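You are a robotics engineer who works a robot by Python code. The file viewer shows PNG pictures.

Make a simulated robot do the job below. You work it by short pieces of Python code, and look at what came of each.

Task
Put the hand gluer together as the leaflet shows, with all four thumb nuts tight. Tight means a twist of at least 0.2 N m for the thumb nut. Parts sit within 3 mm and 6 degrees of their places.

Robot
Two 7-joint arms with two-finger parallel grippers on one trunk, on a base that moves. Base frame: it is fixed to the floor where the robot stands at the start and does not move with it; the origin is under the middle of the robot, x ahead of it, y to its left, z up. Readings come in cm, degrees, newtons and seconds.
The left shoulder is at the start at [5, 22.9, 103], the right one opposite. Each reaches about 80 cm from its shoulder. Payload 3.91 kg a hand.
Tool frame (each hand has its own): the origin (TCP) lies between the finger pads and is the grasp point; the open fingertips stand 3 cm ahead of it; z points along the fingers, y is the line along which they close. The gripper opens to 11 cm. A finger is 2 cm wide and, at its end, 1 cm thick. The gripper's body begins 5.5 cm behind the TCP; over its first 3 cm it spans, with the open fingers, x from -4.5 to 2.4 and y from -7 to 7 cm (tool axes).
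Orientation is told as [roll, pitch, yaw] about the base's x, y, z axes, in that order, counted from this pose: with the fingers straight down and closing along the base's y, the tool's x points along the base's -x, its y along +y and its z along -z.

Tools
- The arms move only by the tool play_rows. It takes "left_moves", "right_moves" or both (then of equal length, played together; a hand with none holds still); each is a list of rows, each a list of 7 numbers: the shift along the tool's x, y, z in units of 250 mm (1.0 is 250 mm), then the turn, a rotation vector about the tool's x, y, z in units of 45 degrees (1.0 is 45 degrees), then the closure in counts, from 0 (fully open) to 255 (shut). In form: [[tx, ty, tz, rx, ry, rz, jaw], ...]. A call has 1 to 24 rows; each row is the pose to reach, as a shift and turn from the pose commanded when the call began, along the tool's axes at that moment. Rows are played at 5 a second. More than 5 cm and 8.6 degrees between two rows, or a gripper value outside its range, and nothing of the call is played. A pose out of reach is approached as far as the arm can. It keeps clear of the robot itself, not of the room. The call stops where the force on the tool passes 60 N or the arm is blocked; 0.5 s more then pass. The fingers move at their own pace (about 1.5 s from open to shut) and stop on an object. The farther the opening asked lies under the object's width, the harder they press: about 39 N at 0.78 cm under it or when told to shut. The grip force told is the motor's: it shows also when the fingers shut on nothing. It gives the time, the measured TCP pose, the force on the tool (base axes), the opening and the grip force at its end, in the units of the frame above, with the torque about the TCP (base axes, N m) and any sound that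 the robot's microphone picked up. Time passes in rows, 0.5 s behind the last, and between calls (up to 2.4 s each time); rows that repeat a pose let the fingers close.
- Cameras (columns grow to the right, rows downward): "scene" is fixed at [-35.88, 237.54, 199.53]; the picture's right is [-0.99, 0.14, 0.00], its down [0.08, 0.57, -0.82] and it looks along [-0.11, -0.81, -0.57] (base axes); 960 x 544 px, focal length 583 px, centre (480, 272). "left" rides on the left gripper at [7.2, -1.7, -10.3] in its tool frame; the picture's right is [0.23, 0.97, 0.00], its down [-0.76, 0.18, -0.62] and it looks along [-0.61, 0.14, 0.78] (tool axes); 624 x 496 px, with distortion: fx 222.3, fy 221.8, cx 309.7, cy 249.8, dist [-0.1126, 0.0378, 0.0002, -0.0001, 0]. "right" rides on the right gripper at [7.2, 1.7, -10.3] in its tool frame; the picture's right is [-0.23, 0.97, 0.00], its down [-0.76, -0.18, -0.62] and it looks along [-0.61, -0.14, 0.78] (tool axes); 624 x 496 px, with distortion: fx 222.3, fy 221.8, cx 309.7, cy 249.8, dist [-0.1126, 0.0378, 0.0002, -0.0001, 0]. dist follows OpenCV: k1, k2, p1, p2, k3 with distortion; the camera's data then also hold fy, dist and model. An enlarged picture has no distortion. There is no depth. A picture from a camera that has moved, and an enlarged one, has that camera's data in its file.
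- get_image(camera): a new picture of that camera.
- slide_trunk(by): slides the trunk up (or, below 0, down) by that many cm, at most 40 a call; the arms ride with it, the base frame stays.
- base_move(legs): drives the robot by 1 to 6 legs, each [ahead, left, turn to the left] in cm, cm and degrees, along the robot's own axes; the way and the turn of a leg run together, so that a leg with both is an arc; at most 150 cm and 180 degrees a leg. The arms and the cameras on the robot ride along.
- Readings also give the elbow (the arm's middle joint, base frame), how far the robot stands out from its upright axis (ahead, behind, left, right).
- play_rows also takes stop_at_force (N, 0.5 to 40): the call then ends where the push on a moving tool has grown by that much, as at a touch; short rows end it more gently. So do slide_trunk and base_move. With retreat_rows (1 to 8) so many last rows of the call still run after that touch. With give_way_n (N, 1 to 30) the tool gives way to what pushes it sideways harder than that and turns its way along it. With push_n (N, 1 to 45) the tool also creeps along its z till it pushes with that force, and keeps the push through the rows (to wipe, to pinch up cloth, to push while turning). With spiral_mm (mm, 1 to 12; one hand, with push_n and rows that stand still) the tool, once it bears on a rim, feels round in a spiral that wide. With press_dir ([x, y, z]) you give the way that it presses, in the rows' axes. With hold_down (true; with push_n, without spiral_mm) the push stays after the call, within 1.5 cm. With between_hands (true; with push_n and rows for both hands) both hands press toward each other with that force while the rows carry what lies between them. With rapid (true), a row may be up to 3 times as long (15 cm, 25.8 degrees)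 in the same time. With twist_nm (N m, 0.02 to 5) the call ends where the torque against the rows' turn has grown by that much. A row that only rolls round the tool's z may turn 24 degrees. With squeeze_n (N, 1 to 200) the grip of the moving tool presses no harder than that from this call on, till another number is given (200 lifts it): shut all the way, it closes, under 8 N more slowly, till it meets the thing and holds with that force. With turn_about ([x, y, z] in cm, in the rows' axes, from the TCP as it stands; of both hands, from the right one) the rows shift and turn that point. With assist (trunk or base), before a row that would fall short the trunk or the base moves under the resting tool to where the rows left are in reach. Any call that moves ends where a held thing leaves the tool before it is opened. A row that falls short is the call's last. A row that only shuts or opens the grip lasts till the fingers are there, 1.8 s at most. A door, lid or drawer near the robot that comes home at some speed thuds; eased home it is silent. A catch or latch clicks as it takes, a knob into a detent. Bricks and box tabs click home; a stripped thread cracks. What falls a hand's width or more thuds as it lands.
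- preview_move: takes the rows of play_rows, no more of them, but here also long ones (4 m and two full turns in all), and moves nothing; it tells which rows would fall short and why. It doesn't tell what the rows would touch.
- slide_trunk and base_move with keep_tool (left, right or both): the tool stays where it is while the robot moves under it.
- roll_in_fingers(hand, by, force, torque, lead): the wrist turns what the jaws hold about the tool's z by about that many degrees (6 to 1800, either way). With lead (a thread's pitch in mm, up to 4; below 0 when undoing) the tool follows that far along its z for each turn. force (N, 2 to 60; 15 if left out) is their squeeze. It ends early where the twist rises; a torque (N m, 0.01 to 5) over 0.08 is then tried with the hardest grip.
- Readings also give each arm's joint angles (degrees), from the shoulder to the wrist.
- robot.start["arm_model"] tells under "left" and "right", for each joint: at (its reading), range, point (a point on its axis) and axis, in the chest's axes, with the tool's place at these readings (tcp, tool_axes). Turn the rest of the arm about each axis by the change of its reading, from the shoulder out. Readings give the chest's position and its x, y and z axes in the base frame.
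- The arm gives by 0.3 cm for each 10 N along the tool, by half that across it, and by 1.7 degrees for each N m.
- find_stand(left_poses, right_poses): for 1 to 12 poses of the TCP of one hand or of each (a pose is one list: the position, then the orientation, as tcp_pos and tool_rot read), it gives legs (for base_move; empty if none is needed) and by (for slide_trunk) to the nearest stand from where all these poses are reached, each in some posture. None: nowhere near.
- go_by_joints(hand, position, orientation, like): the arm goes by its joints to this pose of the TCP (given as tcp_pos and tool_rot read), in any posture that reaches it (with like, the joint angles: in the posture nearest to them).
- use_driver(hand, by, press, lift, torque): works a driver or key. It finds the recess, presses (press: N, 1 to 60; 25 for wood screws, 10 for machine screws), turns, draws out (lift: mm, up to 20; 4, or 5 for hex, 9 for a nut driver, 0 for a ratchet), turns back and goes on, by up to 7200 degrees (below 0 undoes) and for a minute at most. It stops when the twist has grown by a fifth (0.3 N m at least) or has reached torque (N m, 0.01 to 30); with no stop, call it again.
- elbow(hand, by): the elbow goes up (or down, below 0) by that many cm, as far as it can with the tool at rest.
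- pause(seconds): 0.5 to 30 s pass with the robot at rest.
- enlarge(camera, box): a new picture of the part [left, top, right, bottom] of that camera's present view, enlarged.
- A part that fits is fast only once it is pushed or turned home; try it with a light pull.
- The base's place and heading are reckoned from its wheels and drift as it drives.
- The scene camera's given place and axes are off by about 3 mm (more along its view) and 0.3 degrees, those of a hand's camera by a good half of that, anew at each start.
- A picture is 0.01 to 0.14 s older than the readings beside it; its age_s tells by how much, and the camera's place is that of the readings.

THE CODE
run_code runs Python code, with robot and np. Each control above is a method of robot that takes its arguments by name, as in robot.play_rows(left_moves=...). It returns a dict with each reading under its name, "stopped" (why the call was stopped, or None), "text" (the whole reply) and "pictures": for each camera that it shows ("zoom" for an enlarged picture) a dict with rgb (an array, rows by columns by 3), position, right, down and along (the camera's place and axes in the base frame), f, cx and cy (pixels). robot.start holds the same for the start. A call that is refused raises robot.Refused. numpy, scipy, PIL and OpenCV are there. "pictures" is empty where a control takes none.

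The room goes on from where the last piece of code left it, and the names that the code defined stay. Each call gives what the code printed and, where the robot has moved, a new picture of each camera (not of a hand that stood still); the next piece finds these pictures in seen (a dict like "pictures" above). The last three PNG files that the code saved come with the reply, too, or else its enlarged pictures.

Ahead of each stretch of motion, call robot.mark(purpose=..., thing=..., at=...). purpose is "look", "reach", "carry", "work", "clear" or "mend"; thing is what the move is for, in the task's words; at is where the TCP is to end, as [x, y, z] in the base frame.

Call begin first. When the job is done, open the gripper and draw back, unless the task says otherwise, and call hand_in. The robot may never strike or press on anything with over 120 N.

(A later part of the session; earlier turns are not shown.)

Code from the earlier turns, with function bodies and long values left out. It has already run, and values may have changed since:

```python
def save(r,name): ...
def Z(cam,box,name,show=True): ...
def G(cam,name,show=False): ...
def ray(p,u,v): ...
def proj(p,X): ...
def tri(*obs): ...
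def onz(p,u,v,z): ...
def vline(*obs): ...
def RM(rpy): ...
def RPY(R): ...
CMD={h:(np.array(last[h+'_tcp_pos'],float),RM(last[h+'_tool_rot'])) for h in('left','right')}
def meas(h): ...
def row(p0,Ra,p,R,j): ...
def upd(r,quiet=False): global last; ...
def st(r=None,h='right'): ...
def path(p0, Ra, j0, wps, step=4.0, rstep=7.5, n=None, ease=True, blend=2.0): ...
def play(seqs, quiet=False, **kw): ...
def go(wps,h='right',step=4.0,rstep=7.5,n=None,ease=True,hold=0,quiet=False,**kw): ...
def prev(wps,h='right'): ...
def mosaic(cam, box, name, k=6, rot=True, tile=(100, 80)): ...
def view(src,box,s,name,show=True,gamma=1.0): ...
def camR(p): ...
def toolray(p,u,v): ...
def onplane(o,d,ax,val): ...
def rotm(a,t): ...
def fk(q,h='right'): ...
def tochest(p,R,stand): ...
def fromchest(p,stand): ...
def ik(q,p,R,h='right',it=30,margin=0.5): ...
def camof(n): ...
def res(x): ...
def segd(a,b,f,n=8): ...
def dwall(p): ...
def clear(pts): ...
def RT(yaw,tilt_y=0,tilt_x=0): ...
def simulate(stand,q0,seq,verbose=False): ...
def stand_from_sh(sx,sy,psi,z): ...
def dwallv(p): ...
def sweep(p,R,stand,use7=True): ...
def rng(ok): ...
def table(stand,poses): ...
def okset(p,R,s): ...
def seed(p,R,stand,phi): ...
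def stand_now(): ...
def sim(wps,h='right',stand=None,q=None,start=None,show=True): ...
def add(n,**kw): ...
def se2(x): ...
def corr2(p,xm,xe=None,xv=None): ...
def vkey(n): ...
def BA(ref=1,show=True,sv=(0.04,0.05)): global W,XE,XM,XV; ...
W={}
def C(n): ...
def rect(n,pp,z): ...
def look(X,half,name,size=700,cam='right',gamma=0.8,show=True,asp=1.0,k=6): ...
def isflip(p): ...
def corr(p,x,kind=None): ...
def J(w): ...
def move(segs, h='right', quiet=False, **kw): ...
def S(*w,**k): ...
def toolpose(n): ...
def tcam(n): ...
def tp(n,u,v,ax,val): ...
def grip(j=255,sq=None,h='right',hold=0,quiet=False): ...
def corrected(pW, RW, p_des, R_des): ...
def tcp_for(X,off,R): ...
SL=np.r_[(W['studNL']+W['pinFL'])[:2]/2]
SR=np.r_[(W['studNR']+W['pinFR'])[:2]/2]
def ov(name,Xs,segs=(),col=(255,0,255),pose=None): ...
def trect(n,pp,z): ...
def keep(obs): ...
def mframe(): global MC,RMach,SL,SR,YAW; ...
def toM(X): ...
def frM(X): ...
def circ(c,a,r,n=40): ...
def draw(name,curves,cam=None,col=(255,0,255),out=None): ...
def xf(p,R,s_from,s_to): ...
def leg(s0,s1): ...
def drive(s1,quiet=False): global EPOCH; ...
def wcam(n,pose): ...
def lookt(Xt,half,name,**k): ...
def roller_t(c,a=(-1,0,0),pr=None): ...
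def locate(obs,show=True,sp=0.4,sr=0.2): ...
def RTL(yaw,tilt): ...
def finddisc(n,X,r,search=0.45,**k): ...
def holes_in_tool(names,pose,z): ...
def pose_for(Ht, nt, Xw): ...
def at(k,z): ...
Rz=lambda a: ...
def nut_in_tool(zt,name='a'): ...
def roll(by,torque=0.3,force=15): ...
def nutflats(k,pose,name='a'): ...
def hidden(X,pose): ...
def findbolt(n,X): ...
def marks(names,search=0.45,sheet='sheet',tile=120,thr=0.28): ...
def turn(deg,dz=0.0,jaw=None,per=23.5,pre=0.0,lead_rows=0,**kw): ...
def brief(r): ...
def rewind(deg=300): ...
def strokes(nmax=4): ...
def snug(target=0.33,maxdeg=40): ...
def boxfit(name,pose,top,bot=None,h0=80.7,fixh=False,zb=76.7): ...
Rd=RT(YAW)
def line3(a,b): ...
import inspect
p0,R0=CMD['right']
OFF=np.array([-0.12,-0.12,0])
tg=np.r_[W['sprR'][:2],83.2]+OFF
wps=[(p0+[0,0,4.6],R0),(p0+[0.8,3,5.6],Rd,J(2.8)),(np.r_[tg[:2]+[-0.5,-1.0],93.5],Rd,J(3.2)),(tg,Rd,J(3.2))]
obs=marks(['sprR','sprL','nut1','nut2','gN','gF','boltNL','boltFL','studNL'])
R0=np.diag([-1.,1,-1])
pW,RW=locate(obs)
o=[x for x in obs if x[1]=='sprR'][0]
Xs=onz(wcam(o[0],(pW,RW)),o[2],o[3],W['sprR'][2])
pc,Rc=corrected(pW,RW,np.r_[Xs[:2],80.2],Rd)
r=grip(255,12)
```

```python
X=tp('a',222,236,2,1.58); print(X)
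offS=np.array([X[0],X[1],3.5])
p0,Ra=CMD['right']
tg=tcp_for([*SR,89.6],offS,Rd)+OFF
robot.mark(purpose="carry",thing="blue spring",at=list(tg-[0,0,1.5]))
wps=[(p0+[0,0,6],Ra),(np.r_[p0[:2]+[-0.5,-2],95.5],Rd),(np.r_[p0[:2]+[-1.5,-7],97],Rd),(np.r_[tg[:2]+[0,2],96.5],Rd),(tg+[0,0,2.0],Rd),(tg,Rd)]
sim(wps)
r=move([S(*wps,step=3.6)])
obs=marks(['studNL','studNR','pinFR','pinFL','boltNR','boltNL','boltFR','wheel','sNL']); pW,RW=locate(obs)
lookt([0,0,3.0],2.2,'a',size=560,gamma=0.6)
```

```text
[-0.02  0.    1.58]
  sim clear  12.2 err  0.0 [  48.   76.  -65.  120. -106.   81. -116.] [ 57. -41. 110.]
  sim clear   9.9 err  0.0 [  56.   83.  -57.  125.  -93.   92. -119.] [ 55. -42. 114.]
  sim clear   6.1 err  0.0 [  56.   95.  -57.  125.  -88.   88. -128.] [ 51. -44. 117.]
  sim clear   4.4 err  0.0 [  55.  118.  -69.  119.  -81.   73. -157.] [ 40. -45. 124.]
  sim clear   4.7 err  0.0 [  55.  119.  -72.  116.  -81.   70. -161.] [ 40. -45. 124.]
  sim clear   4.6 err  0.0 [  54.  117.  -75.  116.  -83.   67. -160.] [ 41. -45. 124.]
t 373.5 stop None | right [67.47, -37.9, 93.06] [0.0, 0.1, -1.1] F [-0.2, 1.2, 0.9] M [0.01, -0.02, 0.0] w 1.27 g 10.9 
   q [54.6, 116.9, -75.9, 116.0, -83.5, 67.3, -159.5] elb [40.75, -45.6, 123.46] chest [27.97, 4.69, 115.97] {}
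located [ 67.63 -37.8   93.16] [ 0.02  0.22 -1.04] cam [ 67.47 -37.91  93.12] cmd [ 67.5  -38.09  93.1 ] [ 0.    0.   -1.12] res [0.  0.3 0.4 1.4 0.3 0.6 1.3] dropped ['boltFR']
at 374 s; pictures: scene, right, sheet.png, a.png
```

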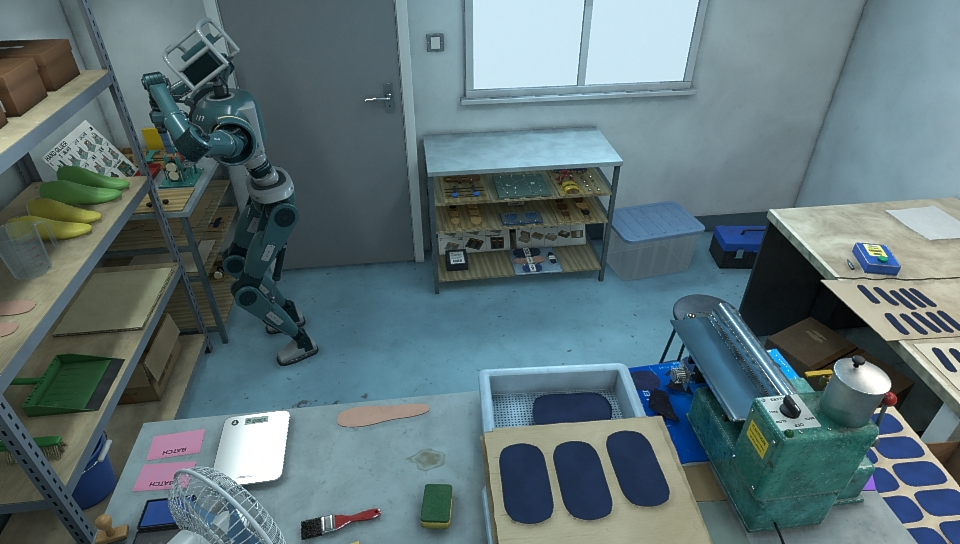

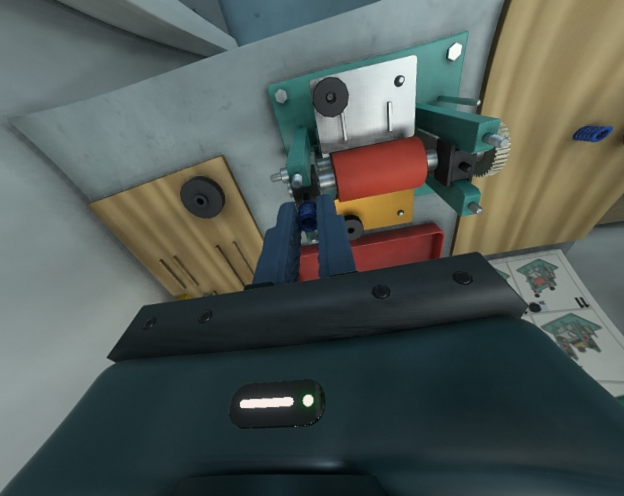

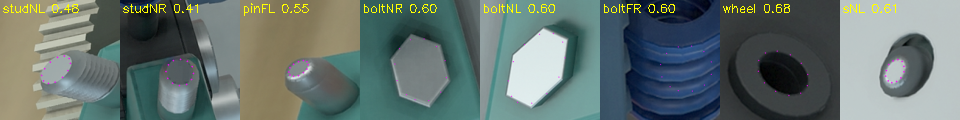

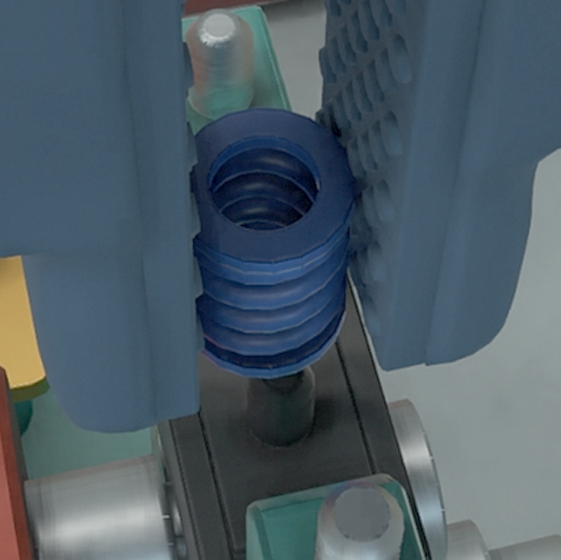

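```python
Xp=onz(wcam('a',(pW,RW)),281,418,88.0); print(Xp,toM(Xp),SR); Xs=tp('a',265,184,2,1.58); print(Xs)
tgt=(Xp[:2]+np.array(SR))/2
offS=np.array([Xs[0],Xs[1],3.5])
pc,Rc=corrected(pW,RW,tcp_for([*tgt,89.1],offS,Rd),Rd); print(pc)
r=move([S((pc,Rc),n=1,hold=1),S((pc+[0,0,-1.15],),step=0.3,ease=False)],stop_at_force=3)
lookt([0,0,3.0],2.2,'a',size=560,gamma=0.6)
```

```text
[ 67.43 -37.94  88.  ] [-0.22 -5.78 88.  ] [ 67.64 -37.96]
[-0.02 -0.02  1.58]
[ 67.39 -38.22  92.54]
t 375.1 stop None | right [67.37, -38.09, 91.28] [-0.1, 0.1, -1.1] F [0.1, 0.3, 0.1] M [0.01, -0.02, 0.05] w 1.27 g 10.7 
   q [53.6, 115.8, -78.4, 115.3, -84.9, 64.1, -159.4] elb [41.07, -45.34, 123.31] chest [27.96, 4.69, 115.97] {}
at 375 s; pictures: scene, right, a.png
```

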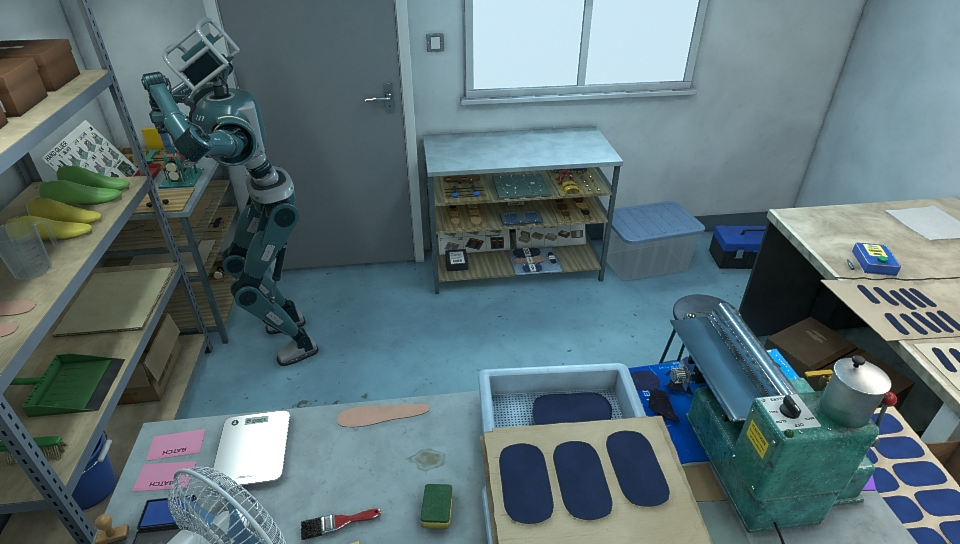

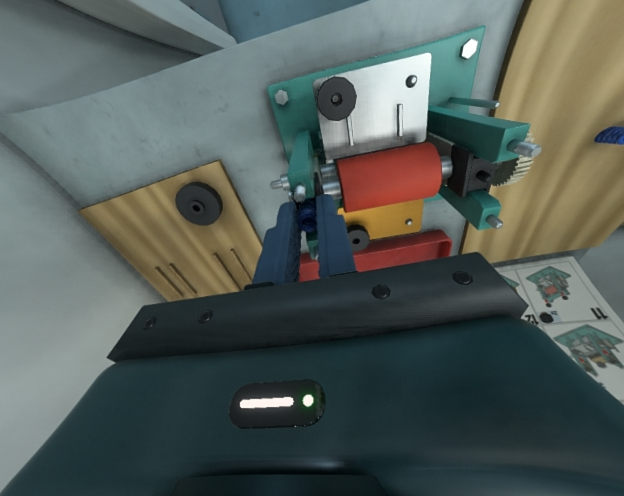

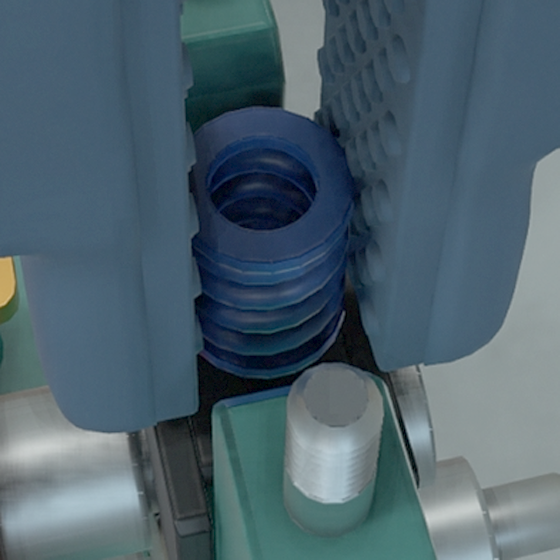

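```python
p0,Ra=CMD['right']
robot.mark(purpose="clear",thing="blue spring",at=list(p0+[0,0,4.5]))
r=move([S((p0+[0,0,-0.12],Ra),n=1),S(jaw=J(2.2))],quiet=True); brief(r)
tg=np.r_[W['sprL'][:2],83.2]+[-0.1,-0.25,-0.1]
robot.mark(purpose="reach",thing="second blue spring",at=list(tg-[0,0,3]))
wps=[(p0+[0,0,3.6],Ra),(p0+[0.5,2.5,4.8],Rd,J(2.6)),(np.r_[70.5,-22,96],Rd,J(3.0)),(np.r_[tg[:2]+[-0.3,-2.0],90],Rd,J(3.0)),(tg+[0,0,2],Rd),(tg,Rd,J(3.0))]
sim([w[:2] for w in wps])
r=move([S(*wps,step=3.6)])
obs=marks(['sprL','nut1','nut2','gN','gF','boltNL','boltFL']); pW,RW=locate(obs)
look([*SR,89],2.5,'a',size=500)
```

```text
t 375.7 z 91.23 yaw -1.1 q7 -159.3 F [0.0, -1.0, -0.9] M [0.03, -0.01, 0.02] w 2.17 g 0.1 
  sim clear   4.6 err  0.0 [  55.  119.  -73.  117.  -82.   70. -160.] [ 40. -45. 124.]
  sim clear   4.5 err  0.0 [  55.  117.  -69.  119.  -82.   73. -156.] [ 41. -45. 124.]
  sim clear   4.4 err  0.0 [  53.   95.  -57.  127.  -90.   85. -126.] [ 51. -44. 117.]
  sim clear   8.0 err  0.0 [  52.   67.  -61.  123. -105.   92. -107.] [ 61. -38. 108.]
  sim clear   7.6 err  0.0 [  49.   61.  -65.  118. -112.   88. -106.] [ 61. -36. 106.]
  sim clear   7.6 err  0.0 [  47.   61.  -66.  117. -114.   86. -107.] [ 61. -36. 105.]
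t 378.8 stop None | right [71.88, -7.71, 83.03] [-0.2, 0.2, -1.1] F [-0.4, -0.5, -0.6] M [-0.01, -0.01, 0.04] w 2.96 g 0.3 
   q [46.8, 60.7, -66.5, 116.7, -114.5, 85.7, -106.6] elb [61.03, -35.43, 105.41] chest [27.79, 4.83, 116.0] {}
located [71.91 -7.58 83.08] [-0.08  0.3  -1.01] cam [71.77 -7.79 83.09] cmd [72.   -7.64 83.1 ] [ 0.    0.   -1.12] res [0.6 0.4 0.6 1.7 0.9 0.2] dropped []
Traceback (most recent call last):
  File "code135", line 10, in <module>
    look([*SR,89],2.5,'a',size=500)
    ~~~~^^^^^^^^^^^^^^^^^^^^^^^^^^^
  File "code33", line 15, in look
    view(name,[c[0]-h*asp,c[1]-h,c[0]+h*asp,c[1]+h],size/(2*h*asp),name,show,gamma)
    ~~~~^^^^^^^^^^^^^^^^^^^^^^^^^^^^^^^^^^^^^^^^^^^^^^^^^^^^^^^^^^^^^^^^^^^^^^^^^^^
  File "code12", line 5, in view
    img=p['rgb'][t:b,l:r_]; img=cv2.resize(img,None,fx=s,fy=s,interpolation=cv2.INTER_CUBIC)
                                ~~~~~~~~~~^^^^^^^^^^^^^^^^^^^^^^^^^^^^^^^^^^^^^^^^^^^^^^^^^^
cv2.error: OpenCV(4.12.0) /io/opencv/modules/imgproc/src/resize.cpp:4208: error: (-215:Assertion failed) !ssize.empty() in function 'resize'
at 379 s; pictures: scene, right, sheet.png
```

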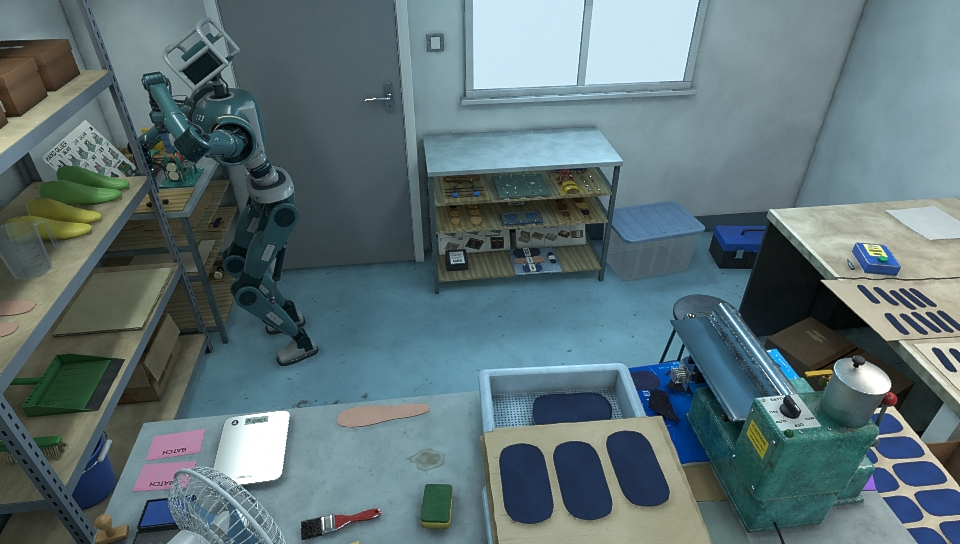

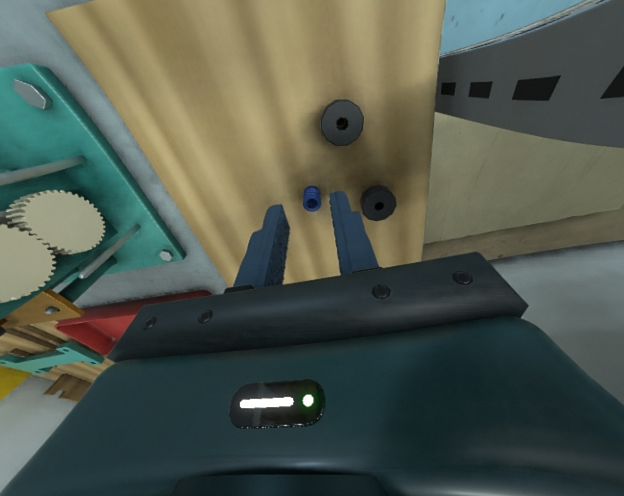

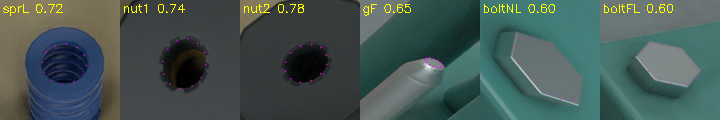

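```python
o=[x for x in obs if x[1]=='sprL'][0]; Xs=onz(wcam(o[0],(pW,RW)),o[2],o[3],W['sprL'][2]); print(Xs,W['sprL'])
for k in ('nut1','nut2'):
    o=[x for x in obs if x[1]==k][0]; print(k,onz(wcam(o[0],(pW,RW)),o[2],o[3],W[k][2]),W[k])
pc,Rc=corrected(pW,RW,np.r_[Xs[:2],80.2],Rd); pc=pc+[-0.08,0.0,0]
r=move([S((pc+[0,0,1.0],Rc),n=2,ease=False),S((pc,),n=1,hold=0)],stop_at_force=8)
r=grip(255,12)
if 1.1<r['right_width']<1.45:
    p0,Ra=CMD['right']
    tg=tcp_for([*SL,89.6],offS,Rd)+[-0.15,-0.12,0]
    robot.mark(purpose="carry",thing="second blue spring",at=list(tg-[0,0,1.7]))
    wps=[(p0+[0,0,5],Ra),(np.r_[p0[:2]+[-1,-5],93],Rd),(np.r_[p0[:2]+[-2,-11],96.5],Rd),(np.r_[tg[:2]+[0,2],96.2],Rd),(tg+[0,0,2.0],Rd),(tg,Rd)]
    r=move([S(*wps,step=3.6)])
    obs=marks(['studNL','studNR','pinFR','pinFL','boltNR','boltNL','nut1','nut2','sNL']); pW,RW=locate(obs)
    lookt([0,0,3.0],2.2,'a',size=560,gamma=0.6); look([*SR,89],2.0,'b',size=500)
```

```text
[72.09 -7.38 78.58] [72.1  -7.39 78.58]
nut1 [67.45 -4.39 78.54] [67.44 -4.39 78.54]
nut2 [73.47 -2.66 78.58] [73.49 -2.65 78.58]
t 380.4 stop None | right [72.05, -7.32, 80.23] [-0.1, 0.2, -1.1] F [-0.1, -0.2, 1.5] M [0.01, -0.01, -0.02] w 2.96 g 0.0 
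   q [44.6, 58.8, -68.1, 113.3, -117.5, 82.6, -107.4] elb [61.26, -34.88, 104.02] chest [27.79, 4.83, 116.0] {}
t 382.0 stop None | right [72.09, -7.35, 80.2] [0.2, -0.4, -1.1] F [-0.4, 1.0, 0.6] M [0.0, 0.01, -0.01] w 1.24 g 12.2 
   q [44.4, 59.0, -68.1, 113.6, -117.8, 82.1, -107.3] elb [61.05, -34.74, 103.94] chest [27.79, 4.83, 116.0] {}
t 384.5 stop None | right [67.73, -26.45, 92.87] [-0.1, 0.1, -1.3] F [-0.2, -0.3, -0.7] M [0.03, 0.02, 0.01] w 1.24 g 12.8 
   q [48.6, 106.1, -63.8, 128.9, -90.4, 72.6, -133.8] elb [45.97, -45.32, 120.93] chest [27.99, 4.84, 115.64] {}
located [ 67.82 -26.33  92.93] [-0.02  0.21 -1.02] cam [ 67.65 -26.37  93.1 ] cmd [ 67.71 -26.47  93.1 ] [ 0.    0.   -1.12] res [0.3 0.6 0.2 0.8 0.3 0.8 1. ] dropped []
at 384 s; pictures: scene, right, sheet.png, a.png, b.png
```

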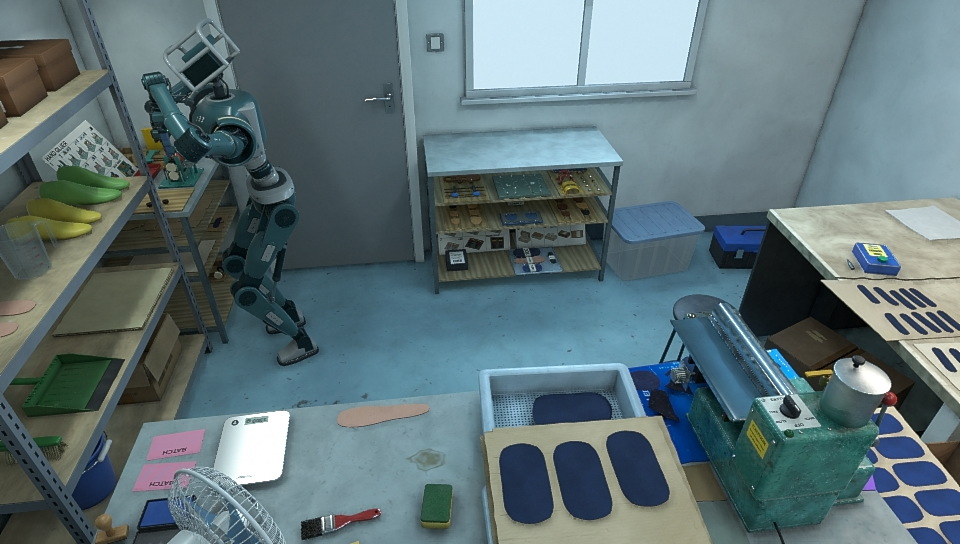

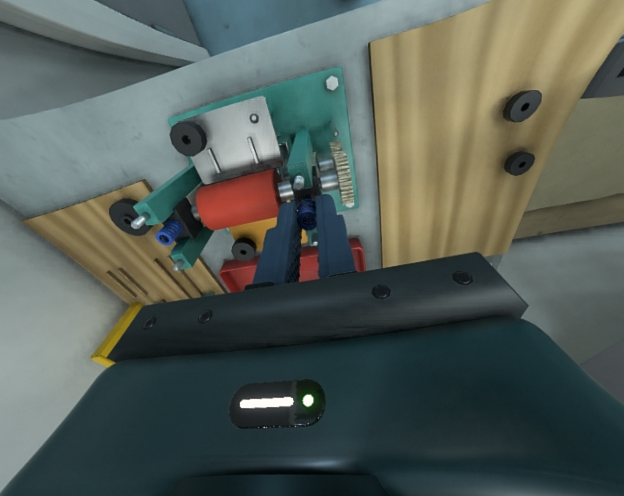

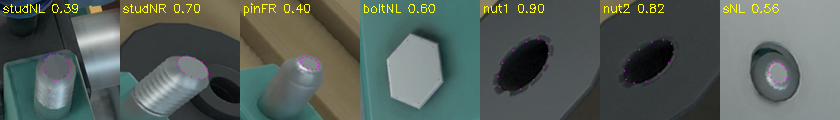

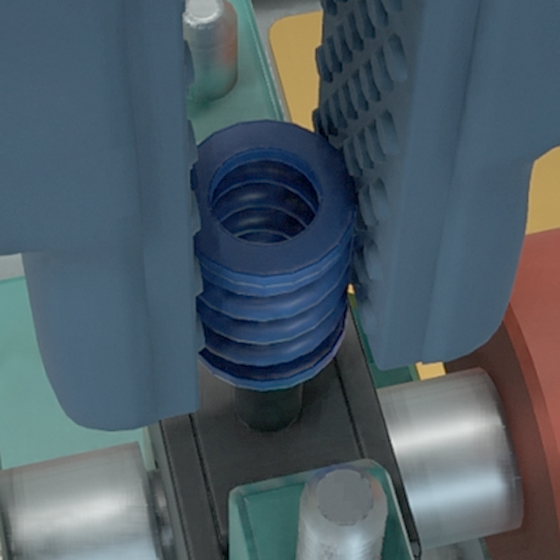

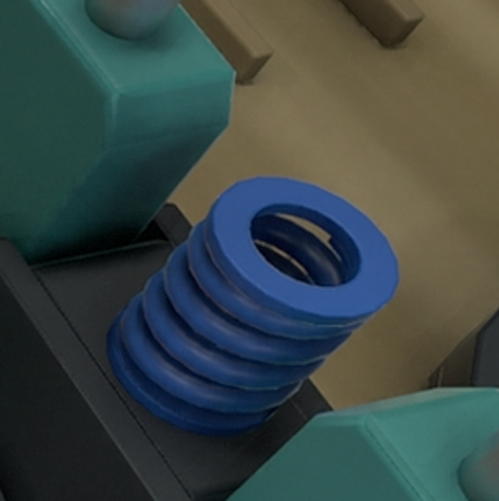

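```python
for zz in (88,87.7): print(toM(onz(wcam('a',(pW,RW)),269,403,zz)))
Xs=tp('a',265,196,2,1.6); print(Xs)
for zz in (89.4,89.6,89.8): print('right spring top',toM(onz(wcam('b',(pW,RW)),306,247,zz)))
offS=np.array([Xs[0],Xs[1],3.5])
tgt=np.array(SL)+[-0.06,0]
pc,Rc=corrected(pW,RW,tcp_for([*tgt,89.1],offS,Rd),Rd); pc[2]-=0.1; print(pc)
r=move([S((pc,Rc),n=1,hold=1),S((pc+[0,0,-1.35],),step=0.3,ease=False)],stop_at_force=3)
lookt([0,0,3.0],2.2,'a',size=560,gamma=0.6)
```

```text
[-0.22  5.78 88.  ]
[-0.08  5.74 87.7 ]
[ 0.08 -0.01  1.6 ]
right spring top [-0.14 -5.8  89.4 ]
right spring top [-0.24 -5.61 89.6 ]
right spring top [-0.34 -5.41 89.8 ]
[ 67.78 -26.5   92.67]
t 386.2 stop None | right [67.66, -26.37, 91.21] [-0.1, 0.1, -1.3] F [-0.3, 0.5, -0.8] M [-0.01, -0.02, -0.02] w 1.24 g 12.1 
   q [47.1, 105.0, -65.5, 128.4, -92.8, 70.2, -133.0] elb [46.58, -44.92, 120.7] chest [28.0, 4.84, 115.64] {}
at 386 s; pictures: scene, right, a.png
```

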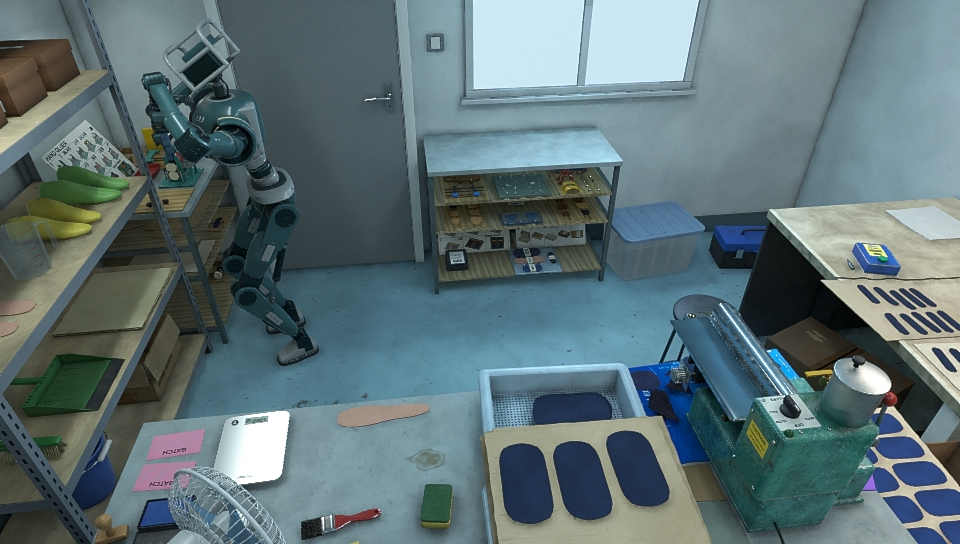

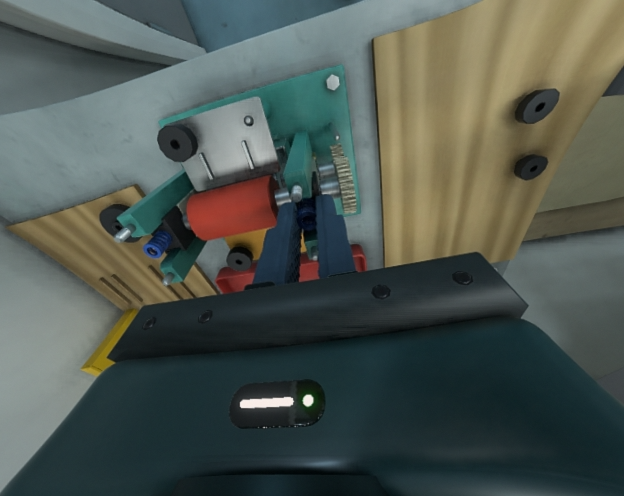

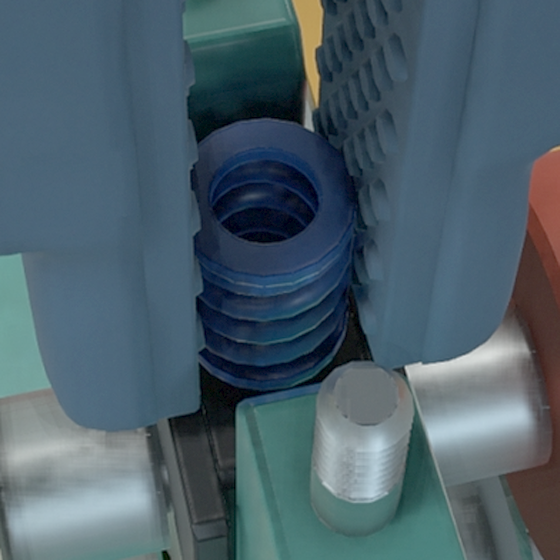

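```python
sA=stand_now(); print(sA)
HB=np.array([W[k] for k in ('brNL','brFL','brNR','brFR')]); print(HB); cB=HB.mean(0)
ax=(HB[0]+HB[1]-HB[2]-HB[3]); yb=np.degrees(np.arctan2(-ax[0],ax[1])); print(cB,yb)
Rb=RT(yb-90)
p0,Ra=CMD['right']
for sB in [(27,-10,26,sA[3]),(27.3,-7.5,24,sA[3]),(26,-14,30,sA[3])]:
  for preB in ([82,-52,93],[80,-50,95]):
    pA,RA=xf(np.array(preB,float),Rb,sB,sA); print(sB,preB,'->',pA,RPY(RA))
    q=sim([(p0+[0,0,4.5],Ra),(pA,RA)],show=True)
    q=sim([(np.array(preB,float),Rb),(np.r_[cB[:2],84.5],Rb),(np.r_[cB[:2],80.2],Rb)],stand=sB,q=q,start=(np.array(preB,float)+[0,0,0.01],Rb))
```

```text
(28.0, 4.84, np.float64(19.591001031408684), 115.64)
[[ 86.56 -49.84  78.31]
 [ 91.17 -49.73  78.3 ]
 [ 86.86 -61.47  78.32]
 [ 91.47 -61.35  78.32]]
[ 89.01 -55.6   78.31] 1.4766427786576775
(27, -10, 26, 115.64) [82, -52, 93] -> [ 77.97 -43.04  93.  ] [  0.     0.   -94.93]
  sim clear   4.6 err  0.0 [  51.  108.  -60.  130.  -86.   77. -135.] [ 45. -45. 122.]
  sim clear   4.6 err  0.0 [ 47. 100. -62.  87. -82.  76. -78.] [ 49. -45. 119.]
  sim clear  -0.8 err  0.0 [ 47. 100. -62.  87. -82.  76. -78.] [ 53. -57. 119.]
  sim clear   1.4 err  0.0 [ 47.  80. -62.  55. -87.  75. -93.] [ 60. -53. 111.]
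  sim clear   7.4 err  0.0 [ 44.  76. -63.  49. -86.  70. -95.] [ 61. -52. 109.]
(27, -10, 26, 115.64) [80, -50, 95] -> [ 76.2  -40.83  95.  ] [  0.     0.   -94.93]
  sim clear   4.6 err  0.0 [  51.  108.  -60.  130.  -86.   77. -135.] [ 45. -45. 122.]
  sim clear   4.6 err  0.0 [ 48. 104. -61.  95. -81.  77. -73.] [ 47. -45. 120.]
  sim clear  -2.4 err  0.0 [ 48. 104. -61.  95. -81.  77. -73.] [ 52. -57. 120.]
  sim clear  -0.4 err  0.0 [ 47.  80. -62.  55. -88.  75. -93.] [ 60. -53. 111.]
  sim clear   7.4 err  0.0 [ 44.  75. -63.  49. -86.  70. -95.] [ 61. -52. 109.]
(27.3, -7.5, 24, 115.64) [82, -52, 93] -> [ 79.12 -43.73  93.  ] [  0.     0.   -92.93]
  sim clear   4.6 err  0.0 [  51.  108.  -60.  130.  -86.   77. -135.] [ 45. -45. 122.]
  sim clear   4.6 err  0.0 [ 48.  98. -61.  83. -83.  78. -81.] [ 50. -45. 118.]
  sim clear  -0.9 err  0.0 [ 48.  98. -61.  83. -83.  78. -81.] [ 53. -55. 118.]
  sim clear   1.6 err  0.0 [ 49.  76. -60.  48. -90.  77. -98.] [ 60. -50. 110.]
  sim clear   8.5 err  0.0 [  47.   71.  -61.   42.  -89.   72. -101.] [ 61. -49. 108.]
(27.3, -7.5, 24, 115.64) [80, -50, 95] -> [ 77.28 -41.59  95.  ] [  0.     0.   -92.93]
  sim clear   4.6 err  0.0 [  51.  108.  -60.  130.  -86.   77. -135.] [ 45. -45. 122.]
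  sim clear   4.6 err  0.0 [ 48. 102. -60.  91. -82.  79. -77.] [ 48. -45. 120.]
  sim clear  -2.7 err  0.0 [ 48. 102. -60.  91. -82.  79. -77.] [ 51. -56. 120.]
  sim clear  -0.5 err  0.0 [ 49.  76. -60.  48. -91.  77. -98.] [ 60. -50. 110.]
  sim clear   8.5 err  0.0 [  46.   71.  -60.   42.  -89.   72. -101.] [ 61. -49. 108.]
(26, -14, 30, 115.64) [82, -52, 93] -> [ 76.21 -42.65  93.  ] [  0.     0.   -98.93]
  sim clear   4.6 err  0.0 [  51.  108.  -60.  130.  -86.   77. -135.] [ 45. -45. 122.]
  sim clear   4.6 err  0.0 [ 47. 104. -64.  92. -81.  74. -72.] [ 47. -45. 120.]
  sim clear  -0.4 err  0.0 [ 47. 104. -64.  92. -81.  74. -72.] [ 54. -60. 120.]
  sim clear   1.5 err  0.0 [ 46.  85. -65.  61. -84.  71. -87.] [ 60. -56. 113.]
  sim clear   6.0 err  0.0 [ 43.  81. -67.  57. -82.  66. -89.] [ 61. -55. 111.]
(26, -14, 30, 115.64) [80, -50, 95] -> [ 74.61 -40.32  95.  ] [  0.     0.   -98.93]
  sim clear   4.6 err  0.0 [  51.  108.  -60.  130.  -86.   77. -135.] [ 45. -45. 122.]
  sim clear   4.6 err  0.0 [ 48. 107. -62.  99. -80.  75. -68.] [ 46. -45. 121.]
  sim clear  -1.7 err  0.0 [ 48. 107. -62.  99. -80.  75. -68.] [ 53. -60. 121.]
  sim clear  -0.0 err  0.0 [ 45.  85. -65.  61. -84.  71. -87.] [ 60. -56. 113.]
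  sim clear   6.0 err  0.0 [ 42.  81. -67.  57. -82.  66. -89.] [ 61. -55. 111.]
at 386 s; pictures: none, as the robot has not moved
```

```python
for sB in [(27,-10,26,sA[3]),(27.3,-8,24,sA[3])]:
  for preB in ([cB[0],cB[1],85],[cB[0],cB[1],88]):
    pA,RA=xf(np.array(preB,float),Rb,sB,sA); print(sB,preB,'->',pA,RPY(RA))
    q=sim([(p0+[0,0,4.5],Ra),(np.array([76,-36,95.]),RT(-45)),(pA,RA)],show=True)
    for t in (0.33,0.66,1):
        s=tuple(np.array(sA)*(1-t)+np.array(sB)*t); pts=fk(q)[-1] if False else ik(q,*tochest(*xf(pA,RA,sA,s),s),'right',it=2)[3]; print('   drive',t,round(clear(fromchest(pts,s)),1))
    q=sim([(np.r_[cB[:2],84.0],Rb),(np.r_[cB[:2],80.2],Rb)],stand=sB,q=q,start=(np.array(preB,float)+[0,0,0.01],Rb))
```

```text
(27, -10, 26, 115.64) [np.float64(89.01480174228845), np.float64(-55.597180142515185), 85] -> [ 84.54 -47.39  85.  ] [  0.     0.   -94.93]
  sim clear   4.6 err  0.0 [  51.  108.  -60.  130.  -86.   77. -135.] [ 45. -45. 122.]
  sim clear   4.6 err  0.0 [  49.  102.  -60.  102.  -84.   79. -113.] [ 48. -45. 120.]
  sim clear   5.2 err  0.0 [ 48.  80. -62.  55. -88.  75. -93.] [ 56. -42. 112.]
   drive 0.33 8.6
   drive 0.66 7.2
   drive 1 6.7
  sim clear   6.9 err  0.0 [ 47.  79. -62.  54. -87.  74. -93.] [ 60. -53. 111.]
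  sim clear   8.0 err  0.0 [ 44.  76. -63.  49. -86.  70. -95.] [ 61. -52. 109.]
(27, -10, 26, 115.64) [np.float64(89.01480174228845), np.float64(-55.597180142515185), 88] -> [ 84.54 -47.39  88.  ] [  0.     0.   -94.93]
  sim clear   4.6 err  0.0 [  51.  108.  -60.  130.  -86.   77. -135.] [ 45. -45. 122.]
  sim clear   4.6 err  0.0 [  49.  102.  -60.  102.  -84.   79. -113.] [ 48. -45. 120.]
  sim clear   5.2 err  0.0 [ 49.  82. -59.  58. -89.  79. -92.] [ 55. -42. 113.]
   drive 0.33 7.9
   drive 0.66 6.5
   drive 1 6.1
  sim clear   6.5 err  0.0 [ 46.  79. -61.  54. -88.  74. -93.] [ 60. -53. 111.]
  sim clear   8.0 err  0.0 [ 43.  75. -62.  49. -87.  70. -95.] [ 61. -52. 109.]
(27.3, -8, 24, 115.64) [np.float64(89.01480174228845), np.float64(-55.597180142515185), 85] -> [ 85.87 -47.36  85.  ] [  0.     0.   -92.93]
  sim clear   4.6 err  0.0 [  51.  108.  -60.  130.  -86.   77. -135.] [ 45. -45. 122.]
  sim clear   4.6 err  0.0 [  49.  102.  -60.  102.  -84.   79. -113.] [ 48. -45. 120.]
  sim clear   5.2 err  0.0 [ 50.  77. -60.  50. -90.  77. -96.] [ 57. -41. 111.]
   drive 0.33 10.2
   drive 0.66 8.5
   drive 1 7.4
  sim clear   7.7 err  0.0 [ 49.  76. -60.  49. -90.  76. -97.] [ 60. -51. 110.]
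  sim clear   8.9 err  0.0 [ 46.  72. -61.  43. -89.  72. -99.] [ 61. -50. 109.]
(27.3, -8, 24, 115.64) [np.float64(89.01480174228845), np.float64(-55.597180142515185), 88] -> [ 85.87 -47.36  88.  ] [  0.     0.   -92.93]
  sim clear   4.6 err  0.0 [  51.  108.  -60.  130.  -86.   77. -135.] [ 45. -45. 122.]
  sim clear   4.6 err  0.0 [  49.  102.  -60.  102.  -84.   79. -113.] [ 48. -45. 120.]
  sim clear   5.2 err  0.0 [ 51.  79. -58.  53. -92.  81. -95.] [ 57. -41. 112.]
   drive 0.33 9.5
   drive 0.66 7.8
   drive 1 6.8
  sim clear   7.2 err  0.0 [ 48.  76. -59.  49. -91.  76. -97.] [ 60. -51. 110.]
  sim clear   8.9 err  0.0 [ 46.  72. -60.  43. -90.  72. -99.] [ 61. -50. 108.]
at 386 s; pictures: none, as the robot has not moved
```

```python
p0,Ra=CMD['right']
robot.mark(purpose="clear",thing="second blue spring",at=list(p0+[0,0,4]))
r=move([S((p0+[0,0,-0.15],Ra),n=1),S(jaw=J(2.2))],quiet=True); brief(r)
sB=(27.2,-9,25,sA[3]); preB=np.r_[cB[:2],85.5]
pA,RA=xf(preB,Rb,sB,sA)
robot.mark(purpose="reach",thing="teal bridge",at=list(np.r_[cB[:2],80.2]))
wps=[(p0+[0,0,3.6],Ra),(p0+[1.5,-1,5],RT(-8),J(2.6)),(np.array([76,-35,95.5]),RT(-48),J(4)),(pA,RA,J(5))]
r=move([S(*wps,step=3.8,rstep=8.0)])
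if not r['stopped']:
    r=drive(sB)
    obs=marks(['brNL','brFL','brNR','brFR','wheel'],search=0.9); pW,RW=locate(obs,sp=0.8,sr=0.5)
```

```text
t 386.9 z 91.19 yaw -1.3 q7 -133.1 F [0.5, 0.1, 0.0] M [0.03, -0.01, 0.0] w 2.19 g 0.0 
t 390.3 stop None | right [85.45, -47.11, 85.3] [-0.3, 0.0, -93.6] F [-0.6, 0.3, 0.5] M [-0.02, -0.01, 0.01] w 4.95 g 0.1 
   q [52.2, 77.9, -64.3, 51.8, -88.7, 76.7, -94.7] elb [57.05, -41.06, 111.35] chest [27.98, 4.84, 115.66] {}
t 392.2 stop None | right [89.43, -55.28, 85.37] [-0.3, 0.1, -88.0] F [0.0, 0.5, 0.1] M [0.0, 0.0, 0.02] w 4.95 g 0.1 
   q [52.1, 78.0, -64.2, 51.7, -88.8, 76.7, -94.9] elb [60.42, -51.67, 111.12] chest [27.03, -9.01, 115.71] {}
base [ 27.03  -9.01  25.14 115.71] [27.25, -8.92, 25.3]
located [ 89.75 -54.84  85.46] [ -0.31   0.07 -87.94] cam [ 89.42 -55.16  85.4 ] cmd [ 88.98 -55.46  85.5 ] [  0.     0.   -88.39] res [0.3 0.  0.  0.2 0.3] dropped []
at 392 s; pictures: scene, right, left, sheet.png
```

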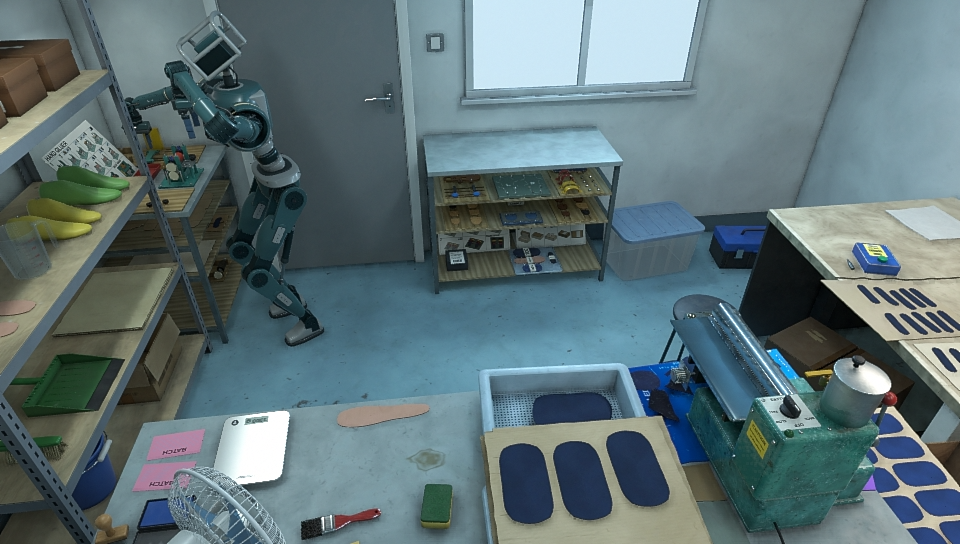

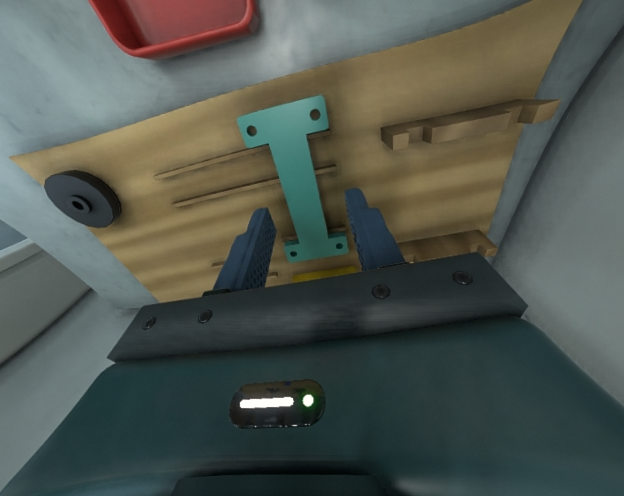

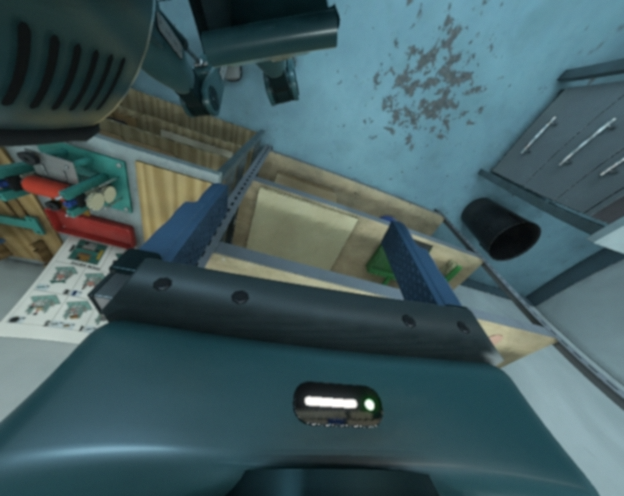

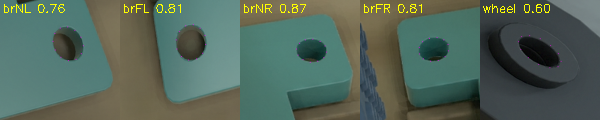

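```python
keep(obs)
look(cB,8,'a',size=760,k=4); look(W['wheel']-[0,0,0.8],4,'wh1',size=640,gamma=0.55); POSE={'wh1':(pW,RW)}
look([89.5,-66,77.5],5,'gd1',size=800,asp=1.6); POSE['gd1']=(pW,RW)
```

```text
at 392 s; pictures: a.png, wh1.png, gd1.png
```

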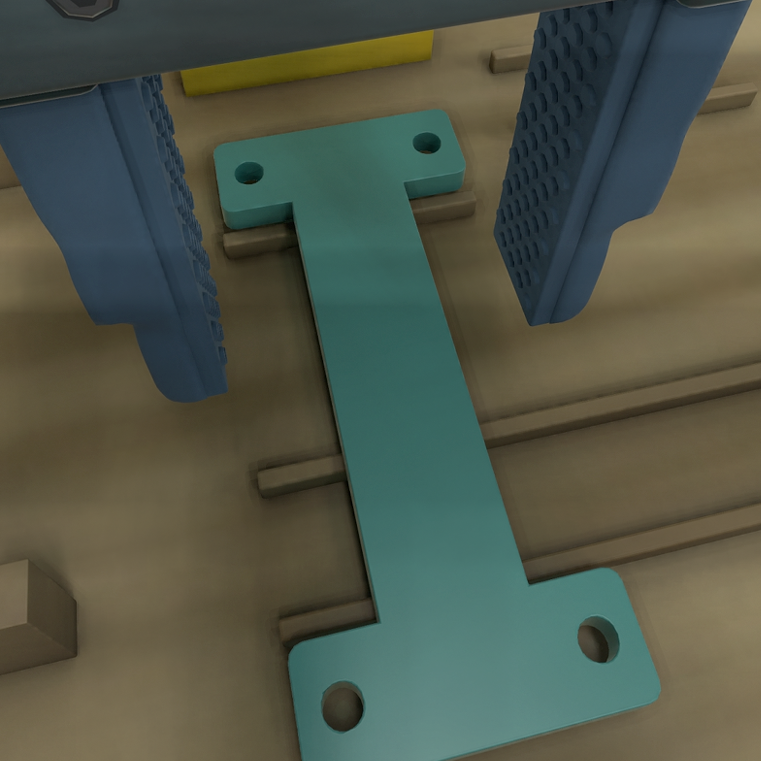

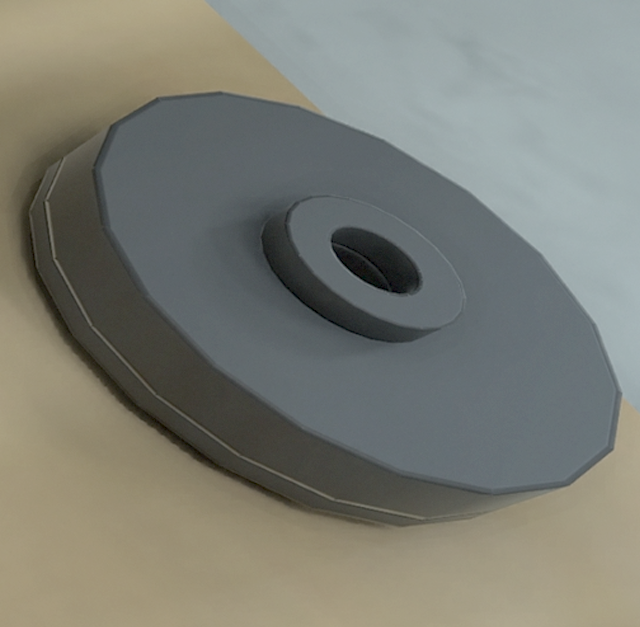

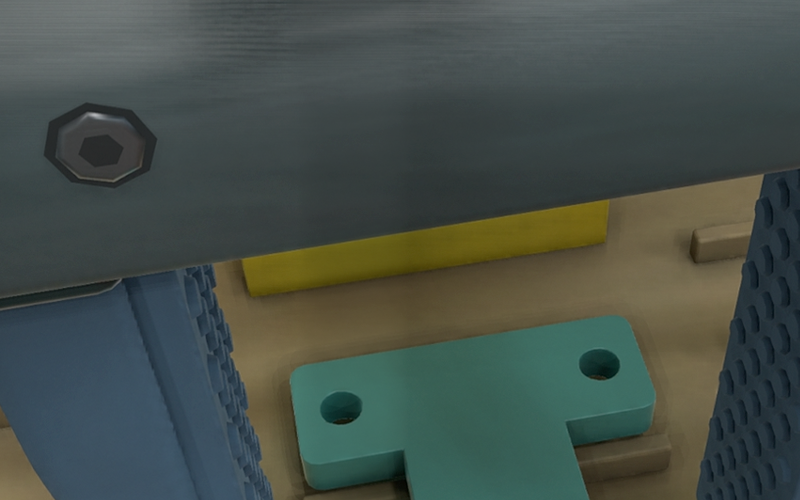

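```python
q=wcam('a',(pW,RW))
for uv in [(292,204),(404,183),(380,623),(529,585)]: print('web',onz(q,*uv,78.31))
for zz in (77.1,77.4): print('rail',onz(q,260,470,zz),onz(q,484,422,zz))
print('guard foot',onz(wcam('gd1',(pW,RW)),252,295,76.7),onz(wcam('gd1',(pW,RW)),607,243,76.7))
pc,Rc=corrected(pW,RW,np.r_[cB[:2],80.35],Rb); print(pc)
r=move([S((pc+[0,0,2.2],Rc,J(4.2)),(pc,Rc),step=1.6)],stop_at_force=8)
r=grip(255,40)
obs=marks(['brNL','brFL','brNR','brFR','wheel'],search=0.6); pG,RG=locate(obs,sp=0.8,sr=0.5)
```

```text
web [ 90.54 -60.2   78.31]
web [ 87.71 -60.31  78.31]
web [ 90.29 -50.82  78.31]
web [ 87.49 -50.91  78.31]
rail [ 92.12 -54.35  77.1 ] [ 87.18 -54.46  77.1 ]
rail [ 92.11 -54.25  77.4 ] [ 87.24 -54.35  77.4 ]
guard foot [ 92.94 -65.84  76.7 ] [ 85.5  -65.95  76.7 ]
[ 88.24 -56.21  80.39]
t 394.7 stop None | right [88.55, -56.17, 80.3] [0.2, -0.1, -88.7] F [-0.3, 0.0, -0.2] M [0.02, -0.03, -0.02] w 4.16 g 0.1 
   q [46.0, 75.1, -65.3, 47.1, -85.2, 69.4, -97.4] elb [60.63, -51.15, 109.7] chest [27.02, -9.04, 115.71] {}
t 395.4 stop None | right [88.58, -56.02, 80.29] [0.2, -0.2, -88.7] F [-0.3, -0.5, 1.1] M [-0.02, -0.04, -0.02] w 2.76 g 39.1 
   q [45.9, 75.2, -65.3, 47.3, -85.3, 69.3, -97.2] elb [60.63, -51.15, 109.7] chest [27.02, -9.03, 115.71] {}
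located [ 89.02 -55.72  80.34] [  0.25   0.02 -88.67] cam [ 88.61 -56.04  80.37] cmd [ 88.24 -56.21  80.39] [  0.31  -0.07 -88.97] res [0.1 0.1] dropped []
at 395 s; pictures: scene, right, sheet.png
```

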